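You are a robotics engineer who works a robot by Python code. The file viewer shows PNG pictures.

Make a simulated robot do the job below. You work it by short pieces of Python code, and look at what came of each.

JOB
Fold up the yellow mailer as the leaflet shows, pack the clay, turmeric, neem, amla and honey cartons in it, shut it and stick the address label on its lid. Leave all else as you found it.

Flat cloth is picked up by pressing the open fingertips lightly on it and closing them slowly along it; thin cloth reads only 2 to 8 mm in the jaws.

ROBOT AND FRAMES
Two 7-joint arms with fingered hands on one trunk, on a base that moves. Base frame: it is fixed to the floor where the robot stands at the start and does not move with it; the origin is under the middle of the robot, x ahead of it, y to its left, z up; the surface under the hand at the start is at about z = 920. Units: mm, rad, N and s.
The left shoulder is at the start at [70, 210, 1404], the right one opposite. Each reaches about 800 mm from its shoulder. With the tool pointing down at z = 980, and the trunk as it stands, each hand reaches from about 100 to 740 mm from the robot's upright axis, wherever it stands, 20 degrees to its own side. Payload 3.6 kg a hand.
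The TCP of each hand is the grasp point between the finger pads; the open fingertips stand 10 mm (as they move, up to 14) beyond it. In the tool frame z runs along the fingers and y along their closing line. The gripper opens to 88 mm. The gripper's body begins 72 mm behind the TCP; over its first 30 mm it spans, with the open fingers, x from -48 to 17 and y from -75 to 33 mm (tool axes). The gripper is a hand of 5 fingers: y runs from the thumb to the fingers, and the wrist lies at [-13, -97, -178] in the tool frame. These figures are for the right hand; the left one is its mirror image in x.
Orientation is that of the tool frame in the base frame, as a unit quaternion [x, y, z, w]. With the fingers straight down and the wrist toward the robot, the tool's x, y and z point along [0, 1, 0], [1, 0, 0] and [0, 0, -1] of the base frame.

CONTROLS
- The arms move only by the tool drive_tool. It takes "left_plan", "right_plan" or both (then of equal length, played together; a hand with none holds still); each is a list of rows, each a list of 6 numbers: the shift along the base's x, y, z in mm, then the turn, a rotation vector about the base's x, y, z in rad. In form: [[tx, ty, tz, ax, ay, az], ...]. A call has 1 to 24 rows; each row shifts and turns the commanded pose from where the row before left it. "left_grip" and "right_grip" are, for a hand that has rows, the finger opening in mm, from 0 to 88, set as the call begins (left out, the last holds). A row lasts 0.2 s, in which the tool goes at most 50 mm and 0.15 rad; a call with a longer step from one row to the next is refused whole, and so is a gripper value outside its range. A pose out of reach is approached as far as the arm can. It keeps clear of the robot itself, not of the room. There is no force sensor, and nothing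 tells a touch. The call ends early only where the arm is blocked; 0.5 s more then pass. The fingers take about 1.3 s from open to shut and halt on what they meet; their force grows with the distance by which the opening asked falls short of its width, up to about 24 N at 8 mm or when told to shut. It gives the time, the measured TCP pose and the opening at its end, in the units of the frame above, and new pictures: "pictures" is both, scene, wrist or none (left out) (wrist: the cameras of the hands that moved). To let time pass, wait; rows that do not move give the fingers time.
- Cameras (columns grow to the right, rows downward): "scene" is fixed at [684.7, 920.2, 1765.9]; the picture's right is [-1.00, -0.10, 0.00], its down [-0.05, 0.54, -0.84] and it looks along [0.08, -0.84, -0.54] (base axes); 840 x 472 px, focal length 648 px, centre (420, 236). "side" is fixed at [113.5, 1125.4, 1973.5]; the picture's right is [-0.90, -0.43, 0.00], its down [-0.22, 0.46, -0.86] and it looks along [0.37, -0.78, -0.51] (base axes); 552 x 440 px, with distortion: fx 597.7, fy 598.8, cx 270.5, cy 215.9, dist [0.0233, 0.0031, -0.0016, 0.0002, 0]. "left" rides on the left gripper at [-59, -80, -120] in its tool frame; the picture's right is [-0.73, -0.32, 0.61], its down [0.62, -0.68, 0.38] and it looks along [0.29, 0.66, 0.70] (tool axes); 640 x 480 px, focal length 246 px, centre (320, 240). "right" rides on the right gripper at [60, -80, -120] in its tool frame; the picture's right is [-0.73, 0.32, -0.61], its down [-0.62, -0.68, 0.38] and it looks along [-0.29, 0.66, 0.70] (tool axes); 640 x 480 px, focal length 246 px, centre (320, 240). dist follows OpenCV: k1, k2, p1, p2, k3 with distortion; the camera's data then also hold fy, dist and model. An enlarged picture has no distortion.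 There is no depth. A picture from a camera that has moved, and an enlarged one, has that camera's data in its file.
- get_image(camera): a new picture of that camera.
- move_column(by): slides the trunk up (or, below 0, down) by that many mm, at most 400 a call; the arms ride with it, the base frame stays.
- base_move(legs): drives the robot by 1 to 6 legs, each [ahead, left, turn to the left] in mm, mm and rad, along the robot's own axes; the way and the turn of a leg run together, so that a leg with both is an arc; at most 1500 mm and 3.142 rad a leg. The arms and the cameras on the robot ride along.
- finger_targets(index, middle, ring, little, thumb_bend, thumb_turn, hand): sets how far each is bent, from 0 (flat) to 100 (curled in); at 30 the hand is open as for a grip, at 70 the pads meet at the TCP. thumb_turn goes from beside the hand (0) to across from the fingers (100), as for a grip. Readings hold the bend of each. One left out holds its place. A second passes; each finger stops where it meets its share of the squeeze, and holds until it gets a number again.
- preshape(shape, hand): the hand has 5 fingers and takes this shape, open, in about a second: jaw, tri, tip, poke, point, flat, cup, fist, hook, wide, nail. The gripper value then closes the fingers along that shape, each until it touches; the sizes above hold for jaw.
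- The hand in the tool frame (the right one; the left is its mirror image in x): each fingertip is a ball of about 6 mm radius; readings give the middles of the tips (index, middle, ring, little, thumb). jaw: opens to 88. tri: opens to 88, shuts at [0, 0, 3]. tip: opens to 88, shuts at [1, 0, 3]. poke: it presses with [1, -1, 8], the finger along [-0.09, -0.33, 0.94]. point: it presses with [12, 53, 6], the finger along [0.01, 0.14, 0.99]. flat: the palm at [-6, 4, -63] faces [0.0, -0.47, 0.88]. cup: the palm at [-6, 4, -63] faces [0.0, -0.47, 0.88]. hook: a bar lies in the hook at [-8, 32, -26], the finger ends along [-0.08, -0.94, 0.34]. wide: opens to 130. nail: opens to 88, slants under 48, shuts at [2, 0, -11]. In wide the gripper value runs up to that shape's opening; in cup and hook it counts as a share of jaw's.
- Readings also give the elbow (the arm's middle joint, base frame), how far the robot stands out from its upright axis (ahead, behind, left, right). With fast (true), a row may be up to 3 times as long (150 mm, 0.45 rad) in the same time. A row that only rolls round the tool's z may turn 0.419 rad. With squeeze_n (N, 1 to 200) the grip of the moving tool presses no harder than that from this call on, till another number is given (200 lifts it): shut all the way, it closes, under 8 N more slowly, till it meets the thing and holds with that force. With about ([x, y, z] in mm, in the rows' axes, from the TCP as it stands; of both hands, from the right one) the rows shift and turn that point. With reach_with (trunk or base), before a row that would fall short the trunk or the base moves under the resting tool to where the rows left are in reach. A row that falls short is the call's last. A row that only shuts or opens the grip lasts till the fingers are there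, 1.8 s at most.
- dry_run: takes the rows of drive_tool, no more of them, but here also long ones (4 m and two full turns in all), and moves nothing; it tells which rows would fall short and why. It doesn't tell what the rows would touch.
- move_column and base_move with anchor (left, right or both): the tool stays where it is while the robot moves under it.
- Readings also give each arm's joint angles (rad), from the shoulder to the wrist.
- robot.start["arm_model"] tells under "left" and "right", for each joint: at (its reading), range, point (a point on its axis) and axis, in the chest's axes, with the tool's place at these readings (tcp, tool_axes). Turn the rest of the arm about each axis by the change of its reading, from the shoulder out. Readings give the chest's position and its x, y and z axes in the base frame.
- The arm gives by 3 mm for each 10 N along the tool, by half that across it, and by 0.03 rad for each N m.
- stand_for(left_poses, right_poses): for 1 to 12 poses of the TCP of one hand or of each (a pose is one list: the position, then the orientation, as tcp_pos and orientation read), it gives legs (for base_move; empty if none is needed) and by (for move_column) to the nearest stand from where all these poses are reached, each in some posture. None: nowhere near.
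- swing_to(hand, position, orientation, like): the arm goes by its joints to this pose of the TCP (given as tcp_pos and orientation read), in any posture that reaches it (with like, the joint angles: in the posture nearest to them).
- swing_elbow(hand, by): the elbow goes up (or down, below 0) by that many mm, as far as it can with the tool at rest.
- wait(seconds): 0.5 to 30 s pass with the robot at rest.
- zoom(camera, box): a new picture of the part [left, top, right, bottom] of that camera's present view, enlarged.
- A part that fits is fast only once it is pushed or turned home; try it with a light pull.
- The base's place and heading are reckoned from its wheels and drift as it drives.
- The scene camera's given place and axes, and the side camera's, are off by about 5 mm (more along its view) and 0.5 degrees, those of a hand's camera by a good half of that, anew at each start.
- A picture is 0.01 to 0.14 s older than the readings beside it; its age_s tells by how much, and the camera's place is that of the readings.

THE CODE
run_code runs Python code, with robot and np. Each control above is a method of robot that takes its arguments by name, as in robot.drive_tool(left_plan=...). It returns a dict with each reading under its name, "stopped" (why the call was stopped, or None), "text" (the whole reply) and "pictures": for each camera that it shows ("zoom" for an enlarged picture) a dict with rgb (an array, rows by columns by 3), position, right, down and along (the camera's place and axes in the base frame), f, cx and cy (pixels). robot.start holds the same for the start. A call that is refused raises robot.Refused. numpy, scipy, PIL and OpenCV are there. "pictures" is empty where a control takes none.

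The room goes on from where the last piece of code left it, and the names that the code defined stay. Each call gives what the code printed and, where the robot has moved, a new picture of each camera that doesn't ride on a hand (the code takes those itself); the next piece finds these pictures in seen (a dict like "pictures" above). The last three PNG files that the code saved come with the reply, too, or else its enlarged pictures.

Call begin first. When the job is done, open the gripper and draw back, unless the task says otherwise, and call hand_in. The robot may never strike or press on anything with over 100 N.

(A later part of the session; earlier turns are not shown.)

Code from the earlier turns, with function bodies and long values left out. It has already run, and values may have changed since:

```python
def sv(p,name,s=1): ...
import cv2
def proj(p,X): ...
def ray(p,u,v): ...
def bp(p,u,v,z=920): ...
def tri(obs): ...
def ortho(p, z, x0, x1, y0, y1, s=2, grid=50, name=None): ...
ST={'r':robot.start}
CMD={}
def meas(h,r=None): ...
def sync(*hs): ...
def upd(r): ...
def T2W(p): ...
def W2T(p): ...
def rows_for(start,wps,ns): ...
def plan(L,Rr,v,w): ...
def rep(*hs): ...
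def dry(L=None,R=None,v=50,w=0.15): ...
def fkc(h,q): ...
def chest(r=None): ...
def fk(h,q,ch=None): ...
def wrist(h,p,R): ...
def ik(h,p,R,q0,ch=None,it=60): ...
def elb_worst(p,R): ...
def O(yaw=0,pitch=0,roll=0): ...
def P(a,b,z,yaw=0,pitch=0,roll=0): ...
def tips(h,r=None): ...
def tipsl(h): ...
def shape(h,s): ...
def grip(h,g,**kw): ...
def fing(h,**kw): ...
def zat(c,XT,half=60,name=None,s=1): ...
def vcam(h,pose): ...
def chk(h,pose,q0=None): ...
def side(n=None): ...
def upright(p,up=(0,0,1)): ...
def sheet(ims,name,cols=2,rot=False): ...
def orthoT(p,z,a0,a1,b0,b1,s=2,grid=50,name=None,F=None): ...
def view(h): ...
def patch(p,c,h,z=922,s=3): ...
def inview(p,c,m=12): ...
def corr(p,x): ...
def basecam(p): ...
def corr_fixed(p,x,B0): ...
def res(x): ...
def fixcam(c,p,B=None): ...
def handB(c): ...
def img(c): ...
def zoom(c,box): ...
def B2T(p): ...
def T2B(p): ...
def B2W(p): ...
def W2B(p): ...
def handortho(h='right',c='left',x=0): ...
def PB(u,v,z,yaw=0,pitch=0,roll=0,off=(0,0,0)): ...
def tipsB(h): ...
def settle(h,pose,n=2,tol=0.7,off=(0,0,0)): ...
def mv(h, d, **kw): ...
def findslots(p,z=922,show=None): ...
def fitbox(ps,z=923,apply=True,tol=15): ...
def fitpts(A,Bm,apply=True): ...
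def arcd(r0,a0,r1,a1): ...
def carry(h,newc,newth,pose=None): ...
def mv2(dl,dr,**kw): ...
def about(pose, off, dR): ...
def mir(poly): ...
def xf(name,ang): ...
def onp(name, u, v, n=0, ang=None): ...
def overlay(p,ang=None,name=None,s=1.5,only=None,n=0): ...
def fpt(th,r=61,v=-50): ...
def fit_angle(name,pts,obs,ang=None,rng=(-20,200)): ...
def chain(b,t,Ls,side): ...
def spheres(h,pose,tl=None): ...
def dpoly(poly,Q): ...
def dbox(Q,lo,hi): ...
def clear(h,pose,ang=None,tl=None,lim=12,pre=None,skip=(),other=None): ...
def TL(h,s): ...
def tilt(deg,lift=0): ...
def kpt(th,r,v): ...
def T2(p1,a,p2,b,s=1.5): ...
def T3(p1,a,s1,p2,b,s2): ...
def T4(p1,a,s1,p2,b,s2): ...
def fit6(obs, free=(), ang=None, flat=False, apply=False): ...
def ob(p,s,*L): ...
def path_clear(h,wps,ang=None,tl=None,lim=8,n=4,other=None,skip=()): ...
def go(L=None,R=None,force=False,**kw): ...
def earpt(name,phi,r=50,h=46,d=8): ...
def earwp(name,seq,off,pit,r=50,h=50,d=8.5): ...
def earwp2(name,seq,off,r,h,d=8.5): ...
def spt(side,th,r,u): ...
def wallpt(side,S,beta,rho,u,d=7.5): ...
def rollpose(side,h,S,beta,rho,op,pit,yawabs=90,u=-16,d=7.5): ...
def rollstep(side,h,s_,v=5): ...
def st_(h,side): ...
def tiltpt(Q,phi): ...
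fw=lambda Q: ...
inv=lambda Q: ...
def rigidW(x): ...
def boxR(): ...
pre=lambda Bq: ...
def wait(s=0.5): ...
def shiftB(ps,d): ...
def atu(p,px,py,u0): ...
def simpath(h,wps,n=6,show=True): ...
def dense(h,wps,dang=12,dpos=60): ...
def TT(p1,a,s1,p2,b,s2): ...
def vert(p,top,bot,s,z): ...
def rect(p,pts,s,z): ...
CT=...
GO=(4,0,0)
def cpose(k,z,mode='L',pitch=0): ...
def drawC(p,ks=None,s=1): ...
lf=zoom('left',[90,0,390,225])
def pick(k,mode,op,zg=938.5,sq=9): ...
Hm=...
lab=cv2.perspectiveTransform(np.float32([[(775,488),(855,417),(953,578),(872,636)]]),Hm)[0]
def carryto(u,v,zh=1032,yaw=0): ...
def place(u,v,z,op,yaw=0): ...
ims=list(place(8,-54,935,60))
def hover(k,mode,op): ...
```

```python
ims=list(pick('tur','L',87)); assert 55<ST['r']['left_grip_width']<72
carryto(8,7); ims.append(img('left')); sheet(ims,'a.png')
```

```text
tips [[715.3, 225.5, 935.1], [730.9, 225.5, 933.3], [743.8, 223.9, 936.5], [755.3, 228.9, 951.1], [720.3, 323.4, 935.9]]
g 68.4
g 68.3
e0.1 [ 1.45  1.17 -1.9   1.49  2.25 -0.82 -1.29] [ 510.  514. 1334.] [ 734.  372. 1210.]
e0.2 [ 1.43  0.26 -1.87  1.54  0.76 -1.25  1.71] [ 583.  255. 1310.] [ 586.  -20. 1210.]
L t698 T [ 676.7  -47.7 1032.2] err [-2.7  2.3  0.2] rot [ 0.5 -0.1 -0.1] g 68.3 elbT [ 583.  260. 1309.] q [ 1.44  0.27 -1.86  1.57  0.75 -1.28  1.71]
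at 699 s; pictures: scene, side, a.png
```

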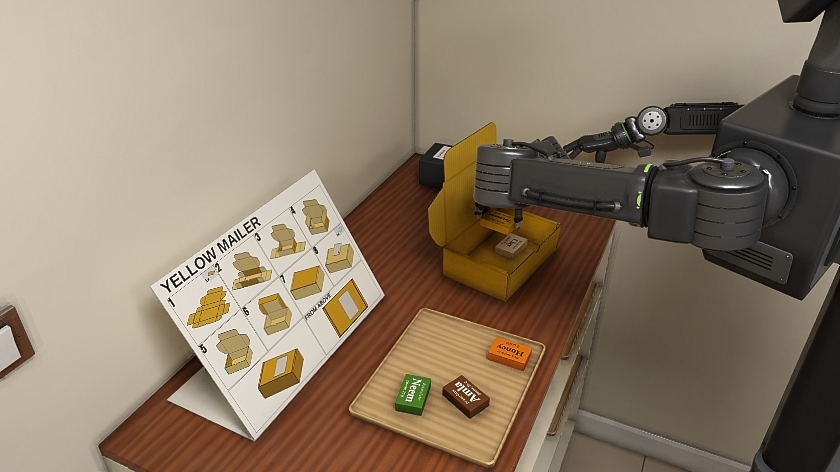

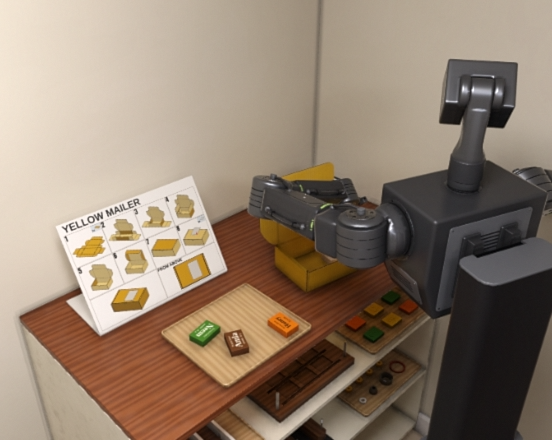

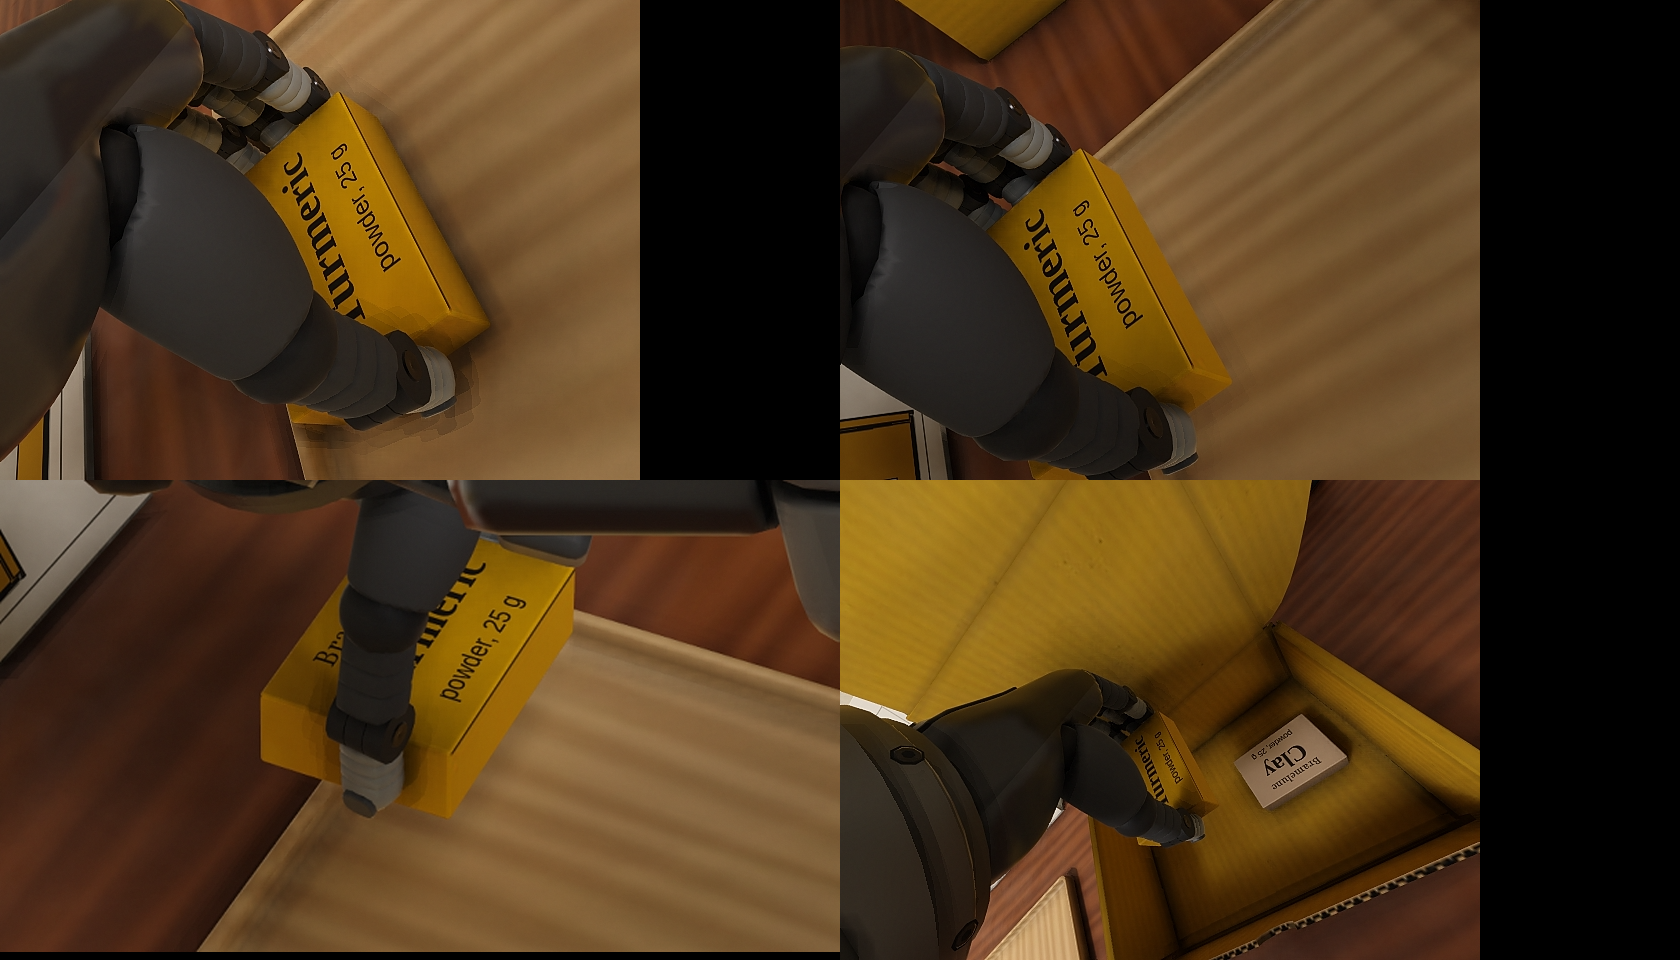

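```python
C=np.array([W2B(bp(ims[-1],x_,y_,943.5)) for x_,y_ in ((463,234),(505,278),(424,326),(394,282))]); print(C.round(1))
vt=C[:,1].max()+22.6+4; print(vt); assert vt<14
ims=list(place(6,vt,935,82)); del CT['tur']
ims.append(hover('neem','L',87)); sheet(ims,'a.png')
```

```text
[[ 25.7 -87.4 943.5]
 [-18.3 -85.3 943.5]
 [-17.  -19.7 943.5]
 [ 26.6 -19.  943.5]]
7.584884913816946

z [  4.    2.5 935.2] err [-3.6  0.4  2.2]
e0.0 [ 1.56  1.04 -2.1   2.17  0.52 -0.96  1.49] [ 535.  483. 1343.] [ 568.  222. 1213.]
e0.2 [ 1.95  1.55 -2.44  1.66  2.26 -0.8  -1.36] [ 416.  584. 1347.] [ 659.  498. 1210.]
e0.2 [ 1.79  1.43 -2.49  1.57  2.52 -0.66 -1.6 ] [ 445.  568. 1350.] [ 659.  498. 1163.]
L t712 T [662.2 399.9 986.6] err [-4.1 -0.5  1.6] rot [-0.2 -0.2 -0.1] g 81.5 elbT [ 429.  575. 1338.] q [ 1.58  1.49 -2.22  1.6   2.41 -0.68 -1.53]
[[669.8, 350.6, 984.0], [685.2, 352.0, 983.0], [698.7, 355.6, 986.0], [710.9, 359.4, 1002.7], [655.7, 448.6, 985.1]]
at 713 s; pictures: scene, side, a.png
```

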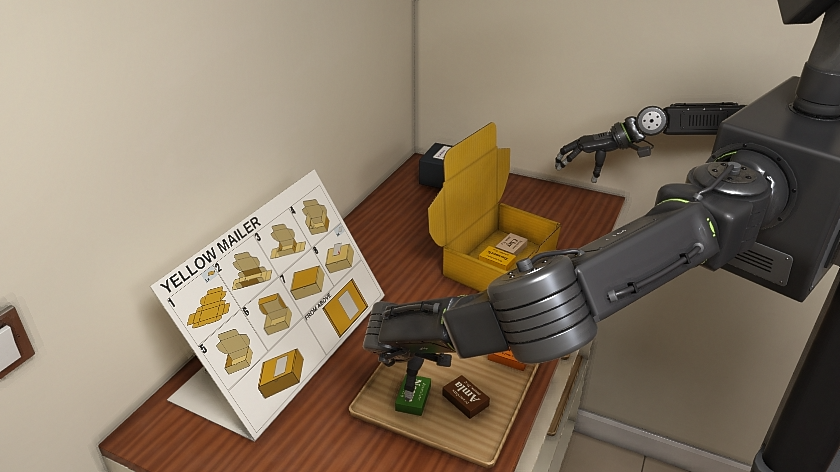

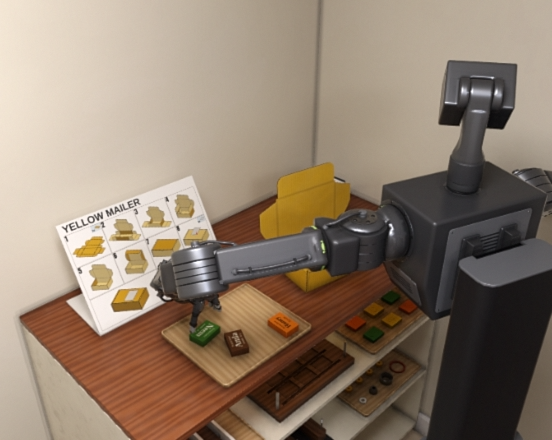

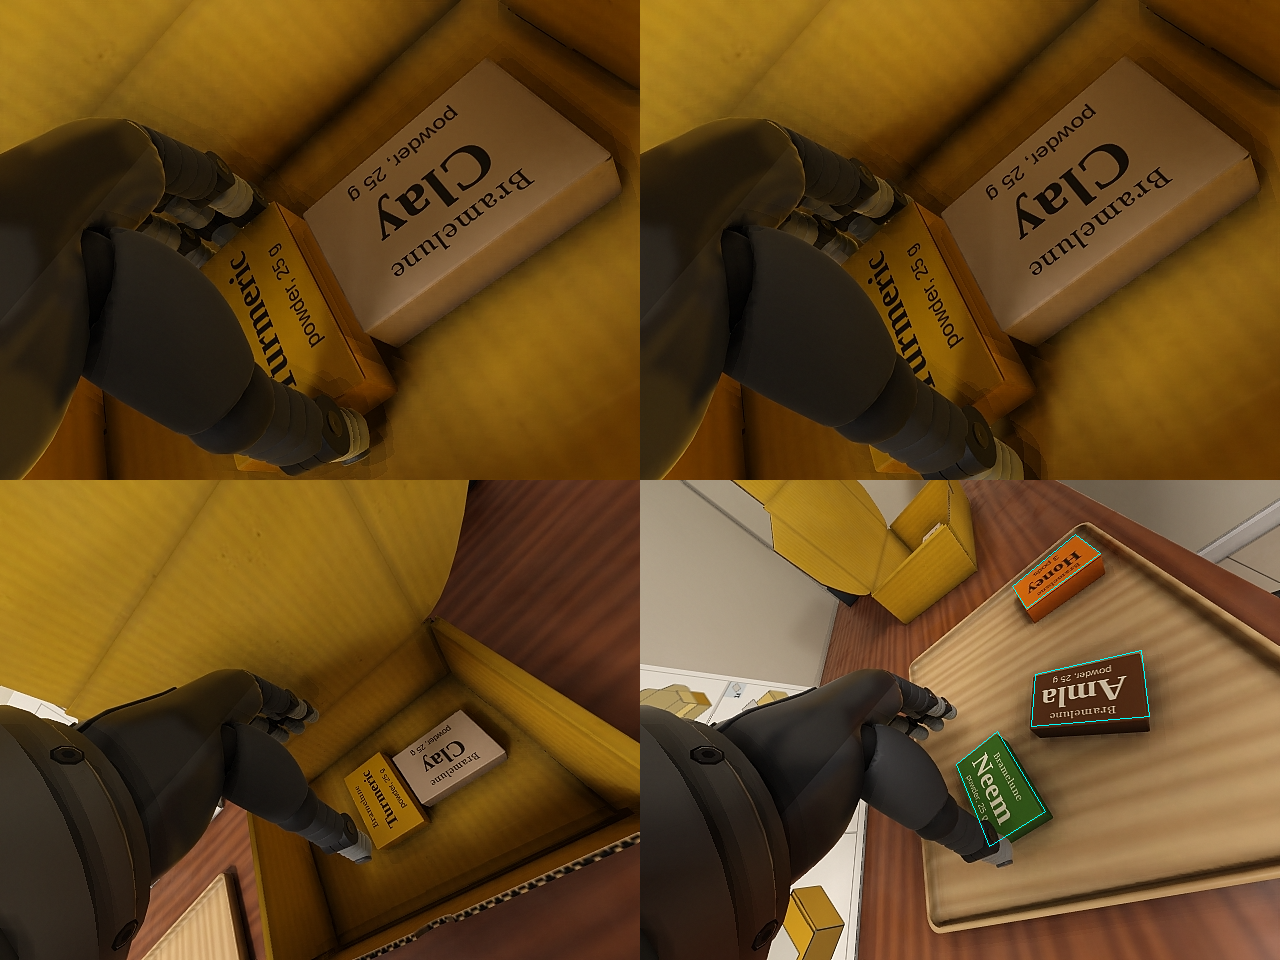

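```python
C=np.array([W2B(bp(ims[2],x_,y_,943.5)) for x_,y_ in ((380,273),(344,290),(421,338),(380,366))]); print(C.round(1))
ims=list(pick('neem','L',87)); assert 55<ST['r']['left_grip_width']<72
carryto(6,57); ims.append(img('left')); sheet(ims,'a.png')
```

```text
[[ 39.7 -11.7 943.5]
 [ 48.5  28.9 943.5]
 [-25.2 -11.7 943.5]
 [-27.1  29.  943.5]]
tips [[671.7, 351.4, 936.3], [687.2, 352.8, 935.3], [700.6, 356.4, 938.3], [712.8, 360.2, 955.0], [657.7, 449.4, 937.4]]
g 66.2
g 66.2
e0.1 [ 1.55  1.56 -2.02  1.66  2.24 -0.82 -1.34] [ 415.  586. 1340.] [ 662.  498. 1210.]
e0.2 [ 1.37  0.44 -1.78  1.69  0.68 -1.3   1.65] [ 586.  311. 1291.] [ 593.   30. 1210.]
L t724 T [ 685.5   -2.  1033.2] err [-0.9 -1.5  1.2] rot [ 0.4 -0.2 -0.1] g 66.4 elbT [ 586.  310. 1299.] q [ 1.39  0.44 -1.8   1.7   0.69 -1.3   1.66]
at 726 s; pictures: scene, side, a.png
```

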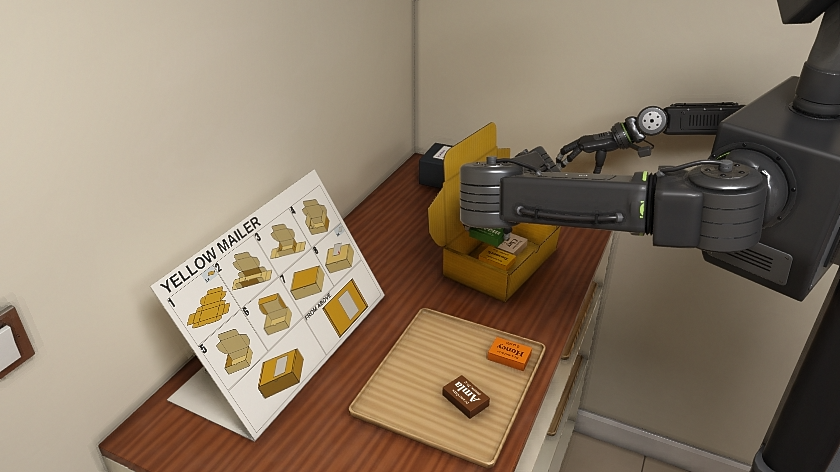

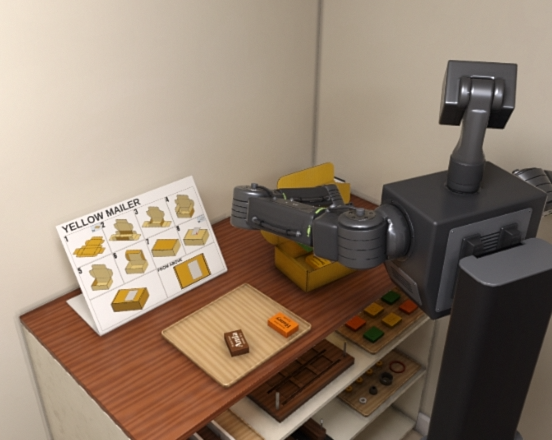

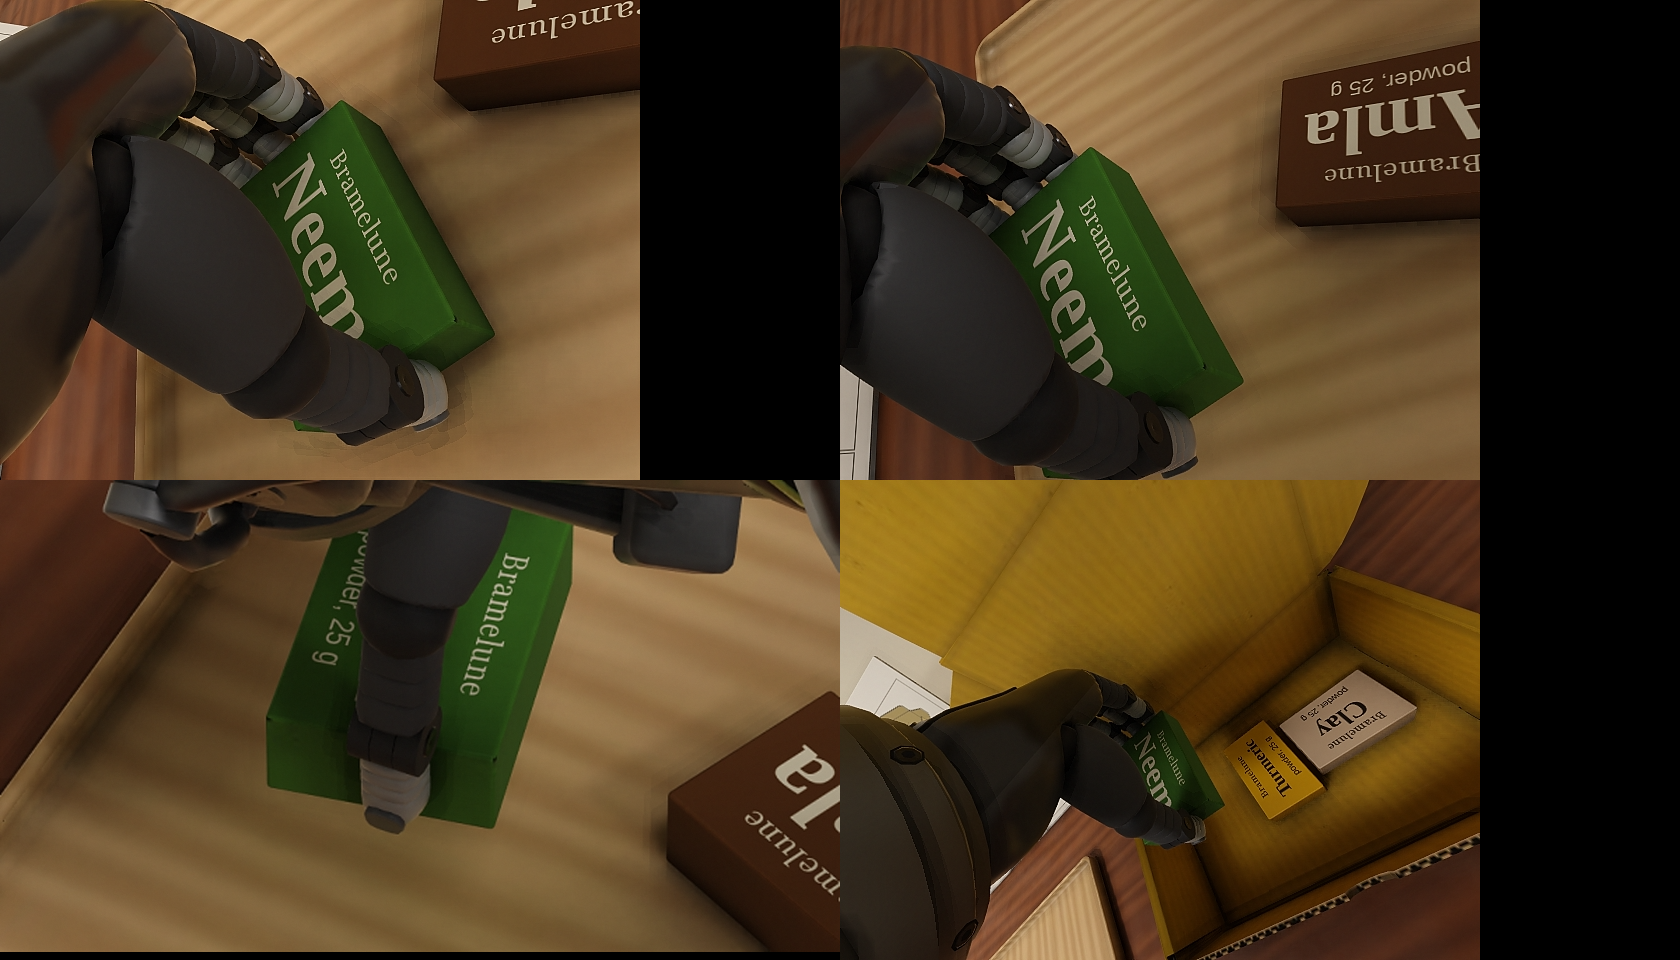

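```python
C=np.array([W2B(bp(ims[-1],x_,y_,943.5)) for x_,y_ in ((424,241),(384,271),(430,339),(485,304))]); print(C.round(1))
vt=C[:,1].max()+22.6+5; print(vt); assert vt<62
ims=list(place(7,vt,935.5,82)); del CT['neem']
ims.append(hover('amla','L',87)); sheet(ims,'a.png')
```

```text
[[ 39.2 -11.  943.5]
 [ 39.   33.4 943.5]
 [-28.9  32.4 943.5]
 [-27.9 -13.5 943.5]]
60.981879754715806
TL:lit0=7 IL:lit0=7
z [  8.   58.5 936. ] err [-1.  -0.2  2.3]
e0.0 [ 1.46  1.06 -1.98  2.17  0.53 -0.99  1.43] [ 531.  488. 1330.] [ 568.  222. 1213.]
e0.0 [ 1.42  1.81 -2.07  2.33  0.54 -0.6   0.94] [ 340.  610. 1354.] [ 504.  415. 1210.]
e0.2 [ 1.45  1.69 -2.26  2.23  0.25 -0.54  1.21] [ 370.  602. 1344.] [ 504.  415. 1163.]
L t738 T [584.5 362.4 985. ] err [-2.  -1.1  0. ] rot [ 0.1 -0.2 -0.1] g 87.9 elbT [ 365.  603. 1345.] q [ 1.36  1.7  -2.17  2.25  0.24 -0.54  1.22]
[[629.1, 338.2, 983.3], [634.5, 350.8, 981.5], [641.8, 363.1, 984.1], [644.0, 375.0, 1000.8], [541.8, 384.7, 983.7]]
at 739 s; pictures: scene, side, a.png
```

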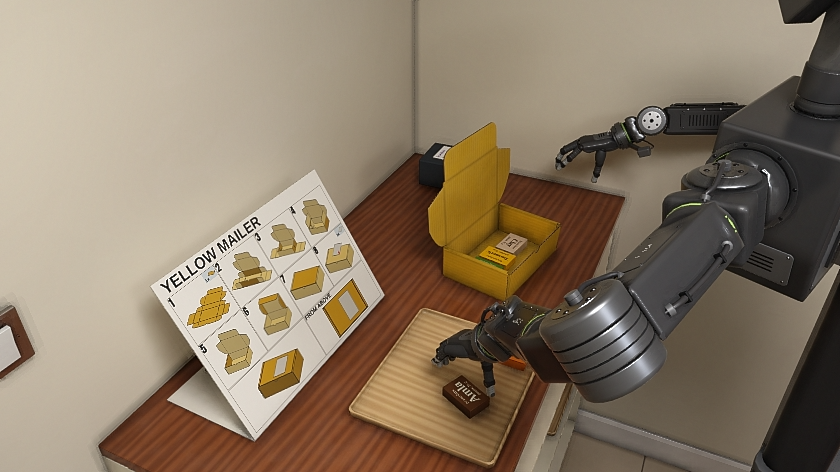

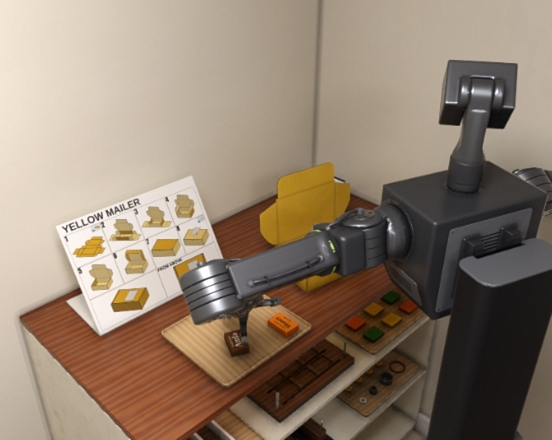

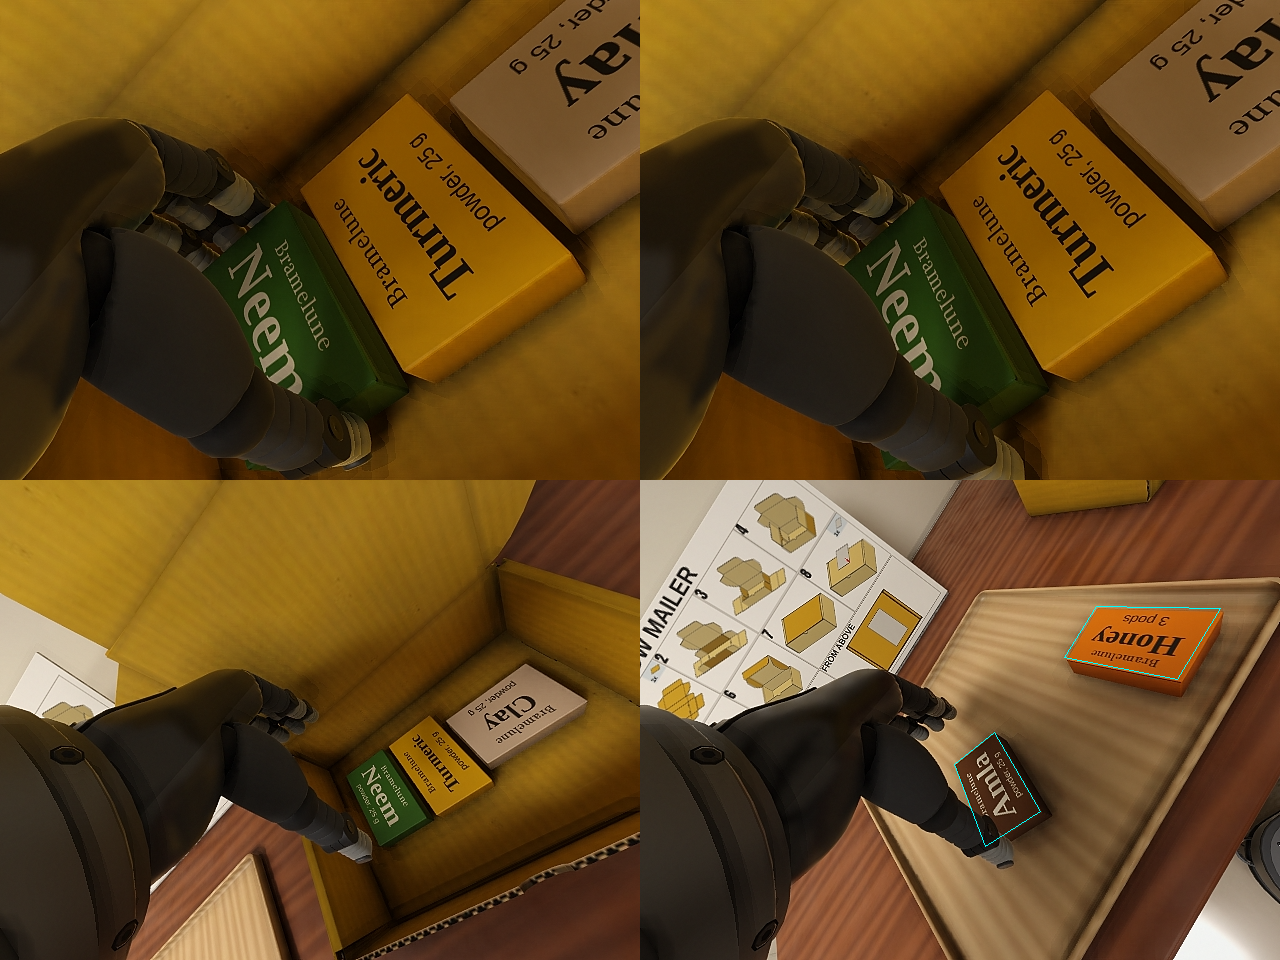

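```python
ims=list(pick('amla','L',87)); assert 55<ST['r']['left_grip_width']<72
carryto(6,36); ims2=list(place(6,36,955.5,82)); del CT['amla']
sheet([ims[1]]+ims2,'a.png')
```

```text
tips [[628.9, 339.1, 937.5], [634.3, 351.8, 935.7], [641.7, 364.0, 938.3], [643.9, 375.9, 955.0], [541.7, 385.6, 937.9]]
g 72.9
g 72.8
Traceback (most recent call last):
  File "code136", line 1, in <module>
    ims=list(pick('amla','L',87)); assert 55<ST['r']['left_grip_width']<72
                                          ^^^^^^^^^^^^^^^^^^^^^^^^^^^^^^^^
AssertionError
at 746 s; pictures: scene, side, 1013_zoom.png, 1016_zoom.png, 1018_zoom.png
```

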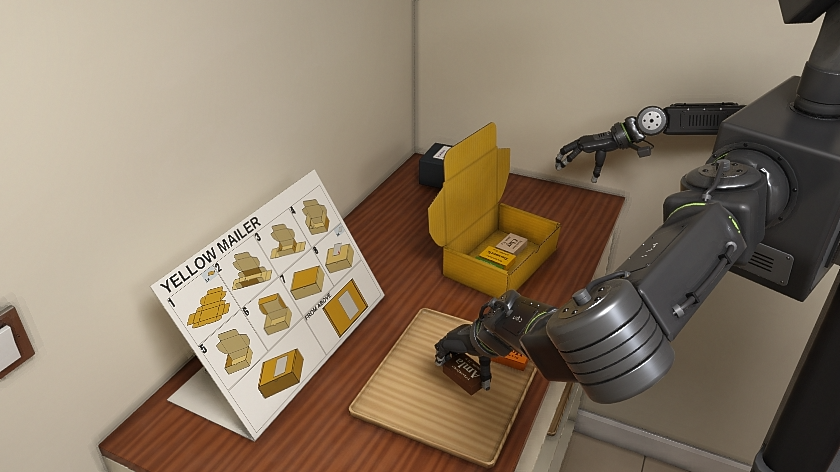

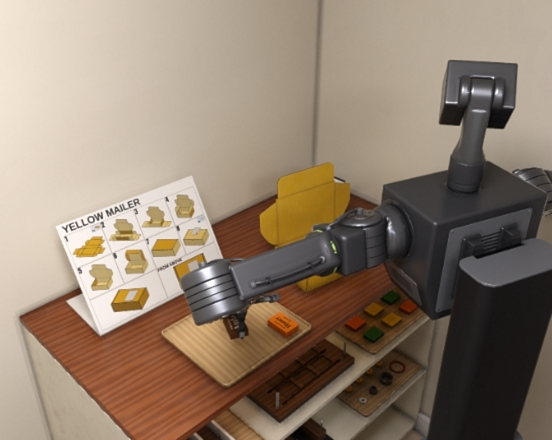

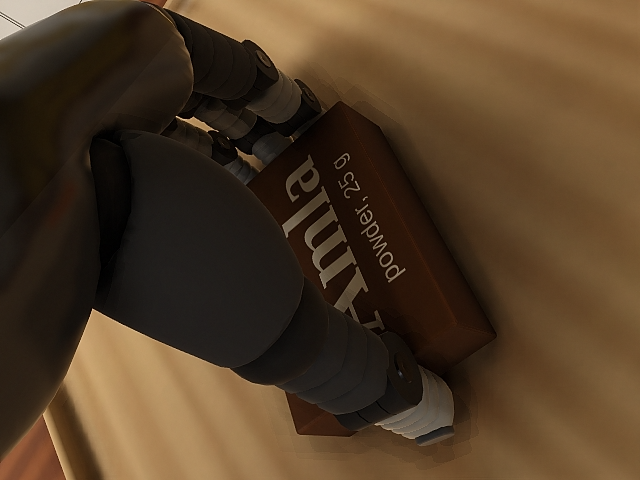

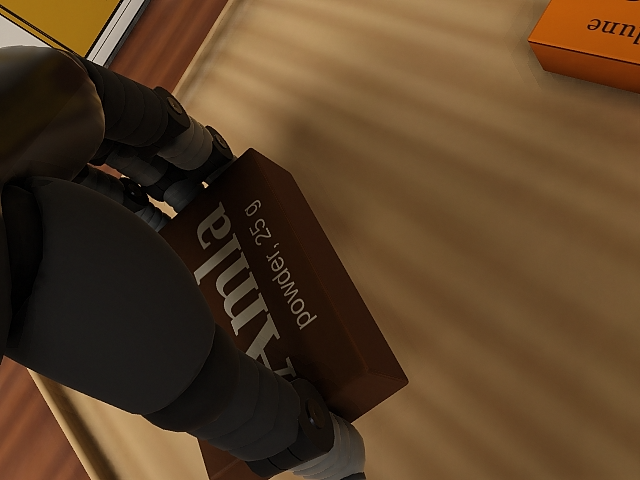

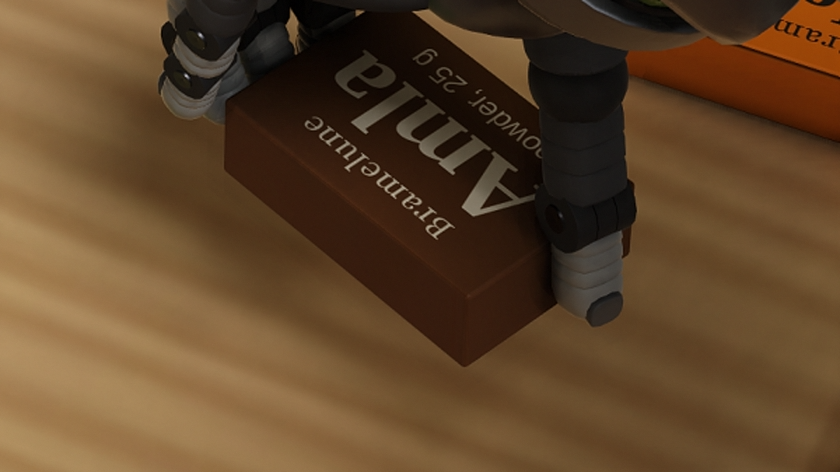

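```python
carryto(6,36); a=zoom('left',[180,130,500,370]); print(ST['r']['left_grip_width']); assert ST['r']['left_grip_width']>62
ims2=list(place(6,36,955.5,84)); del CT['amla']
sheet([a]+ims2,'a.png')
```

```text
e0.1 [ 1.32  1.81 -1.96  2.33  0.55 -0.59  0.96] [ 343.  610. 1357.] [ 506.  418. 1210.]
e0.1 [ 1.37  0.37 -1.79  1.63  0.69 -1.3   1.66] [ 584.  289. 1293.] [ 590.    9. 1210.]
L t750 T [ 683.5  -21.8 1032.1] err [ 0.8 -0.8  0.1] rot [ 0.2  0.  -0.1] g 70.2 elbT [ 589.  285. 1314.] q [ 1.46  0.36 -1.89  1.65  0.74 -1.25  1.73]
69.4

z [  5.   30.4 956.3] err [-1.7 -2.1  3.5]
at 759 s; pictures: scene, side, a.png
```

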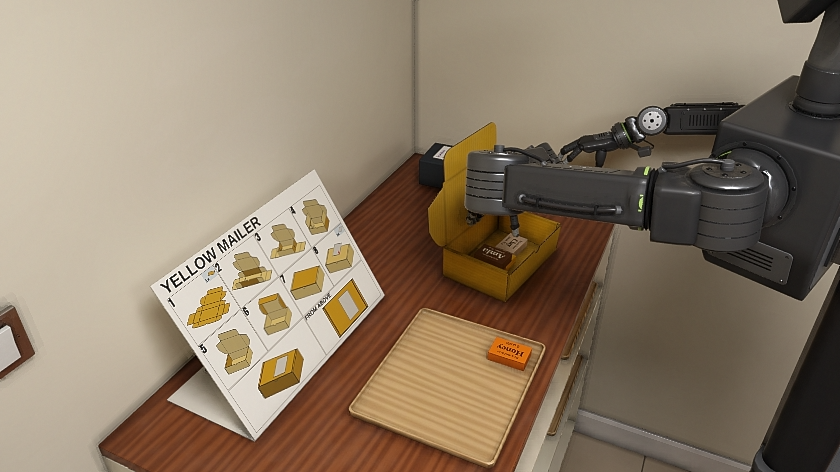

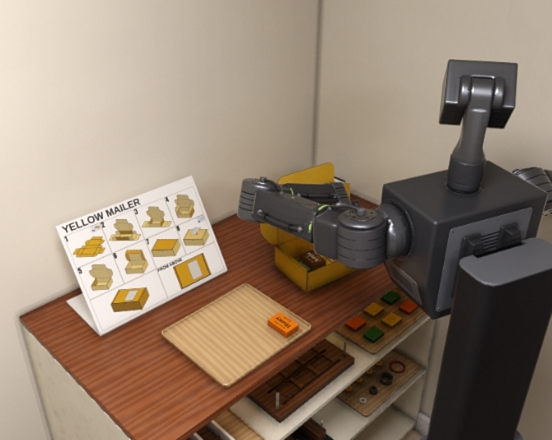

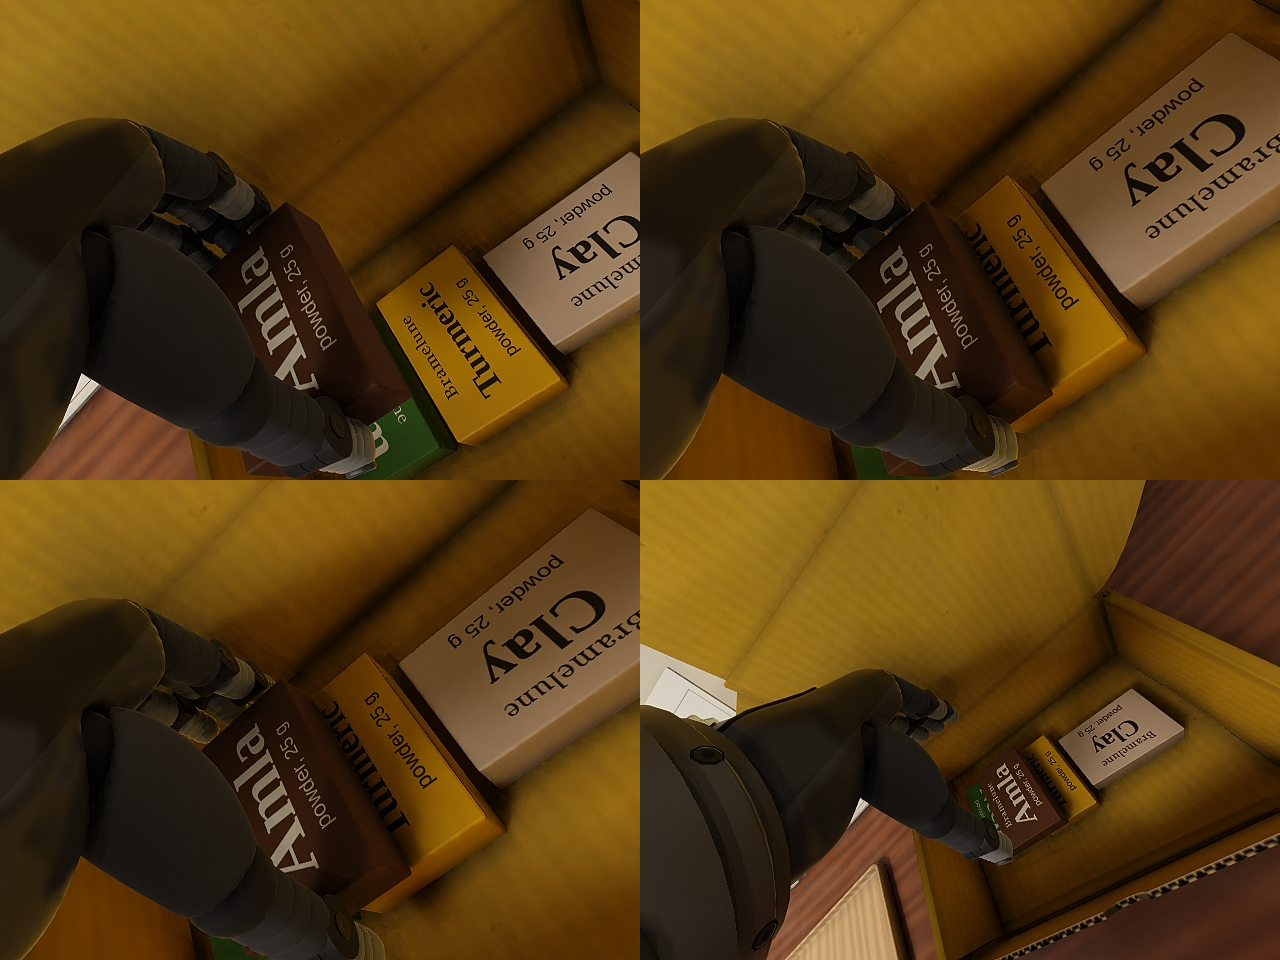

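```python
a=hover('honey','W',66); a.save('b.png')
ims=list(pick('honey','W',66)); sheet([a]+ims,'a.png')
```

```text
e0.0 [ 1.53  1.05 -2.05  2.17  0.53 -0.97  1.46] [ 533.  485. 1337.] [ 568.  222. 1213.]
e0.1 [ 1.93  1.37 -2.52  2.22  1.67 -0.47 -0.66] [ 459.  559. 1362.] [ 565.  332. 1210.]
e0.1 [ 1.77  1.26 -2.54  2.12  1.68 -0.29 -0.7 ] [ 486.  538. 1356.] [ 565.  332. 1163.]
L t764 T [550.7 232.5 986.2] err [-1.2 -2.8  1.2] rot [-0.3 -0.3 -0.2] g 66.3 elbT [ 467.  553. 1330.] q [ 1.44  1.35 -2.15  2.14  1.57 -0.42 -0.66]
[[547.8, 196.9, 983.0], [561.5, 196.6, 983.2], [575.4, 196.5, 986.9], [587.2, 194.6, 999.5], [553.0, 275.7, 983.7]]
tips [[546.3, 196.4, 935.4], [560.0, 196.2, 935.6], [573.8, 196.0, 939.3], [585.7, 194.1, 951.9], [551.4, 275.2, 936.1]]
g 40.9
g 40.1
at 772 s; pictures: scene, side, b.png, a.png
```

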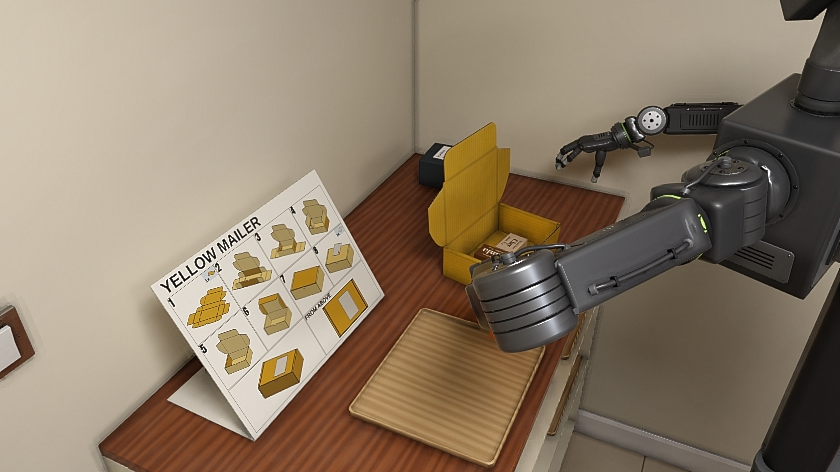

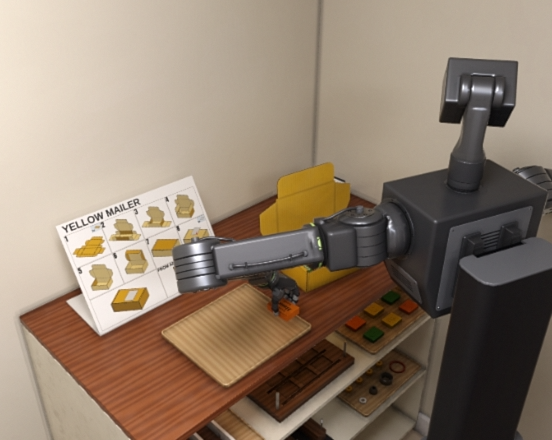

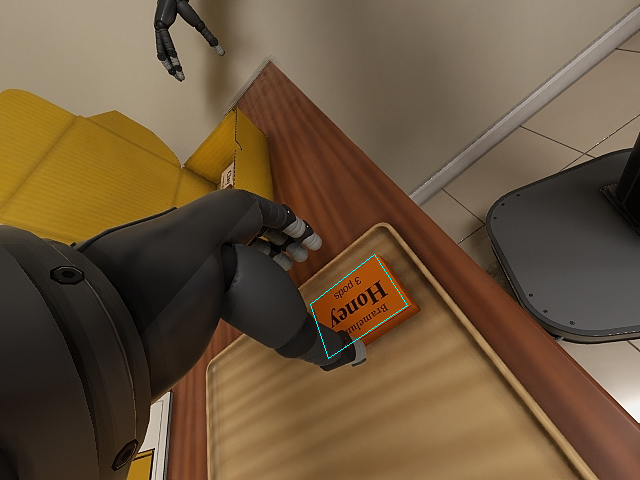

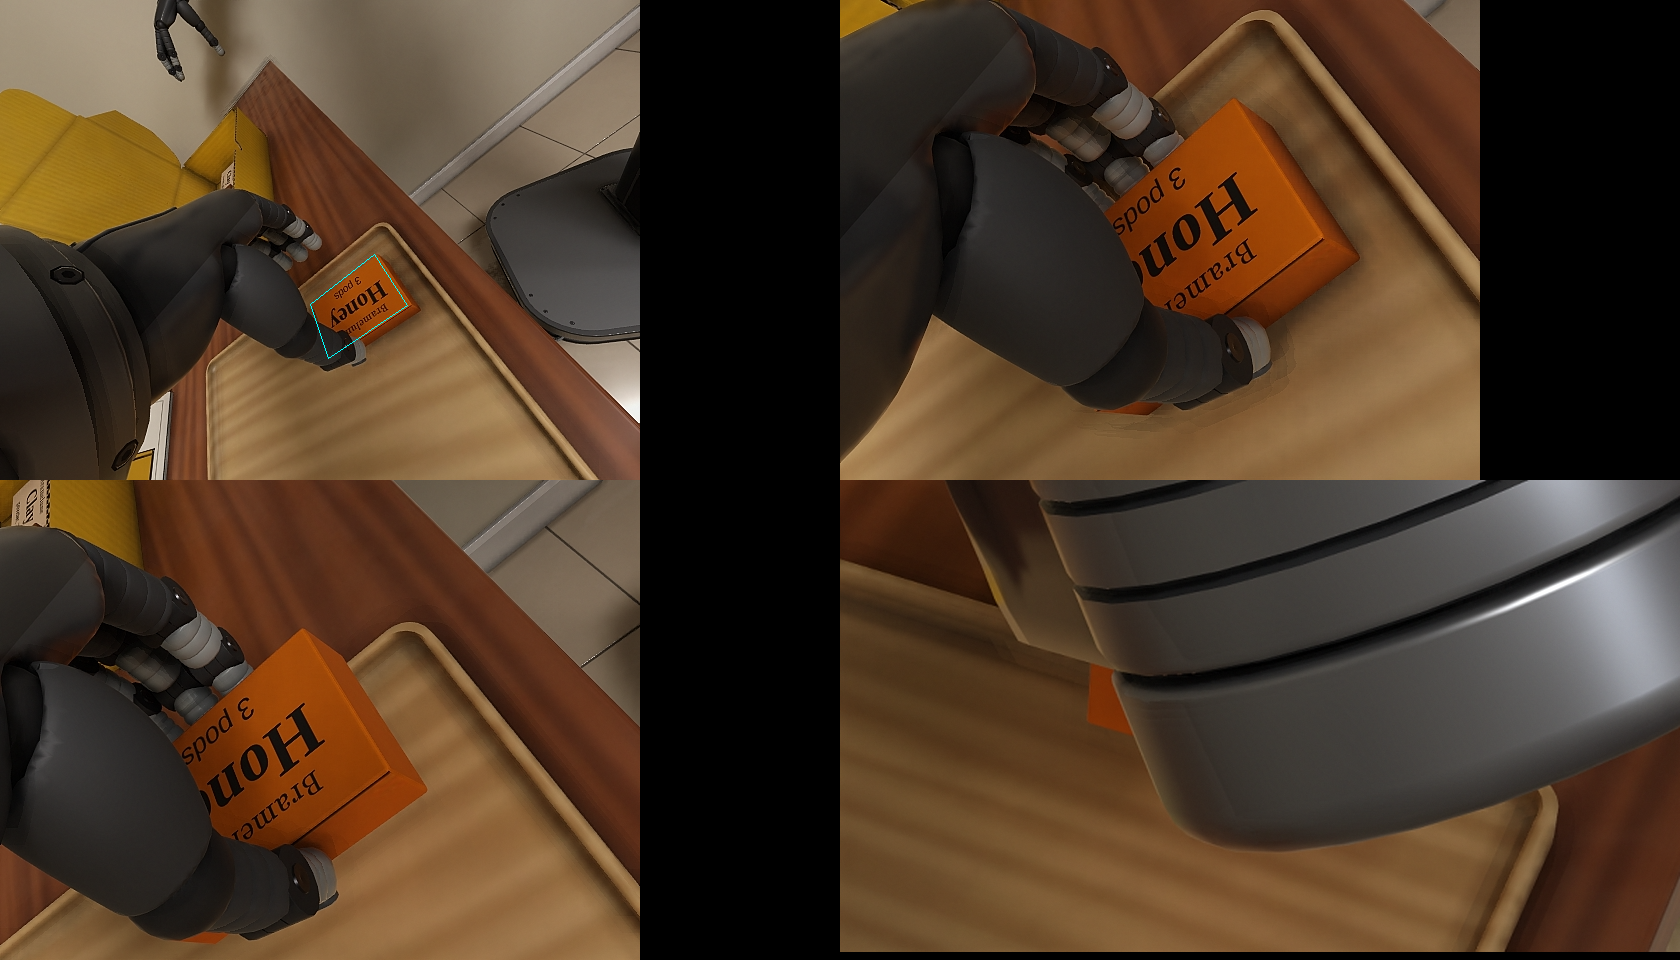

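```python
go(L=dense('left',[P(570,220,1035,-70,0),P(640,150,1035,-35,0)]),v=30,w=0.1)
carryto(5,-38); ims2=list(place(5,-38,956,60)); del CT['honey']
go(L=PB(-60,10,1060,0,10)); pL=img('left'); pR=img('right')
sheet(ims2[:2]+[pL,pR],'a.png')
```

```text
L t775 T [ 638.8  146.9 1037.4] err [-1.2 -3.1  2.4] rot [ 0.1 -0.1 -0.2] g 40.6 elbT [ 527.  490. 1305.] q [ 1.32  1.07 -1.79  2.18  0.58 -0.96  1.19]
e0.3 [ 1.32  1.06 -1.8   2.17  0.58 -0.95  1.19] [ 526.  490. 1303.] [ 568.  216. 1210.]
e0.3 [ 1.28  0.15 -1.65  1.41  0.65 -1.37  1.57] [ 566.  224. 1264.] [ 575.  -64. 1210.]
L t779 T [ 666.4  -94.6 1034.8] err [-1.9 -0.9  2.8] rot [ 0.1 -0.1 -0.2] g 40.3 elbT [ 572.  217. 1296.] q [ 1.4   0.14 -1.8   1.44  0.76 -1.31  1.68]

z [  6.3 -41.4 956.9] err [-1.  -3.   2.4]
L t788 T [ 614.8  -32.4 1063.5] err [ 1.1 -1.5  3.5] rot [ 0.3 -0.1 -0.3] g 61.2 elbT [ 582.  238. 1373.] q [ 1.67  0.2  -2.13  1.93  0.69 -1.42  2.16]
at 788 s; pictures: scene, side, a.png
```

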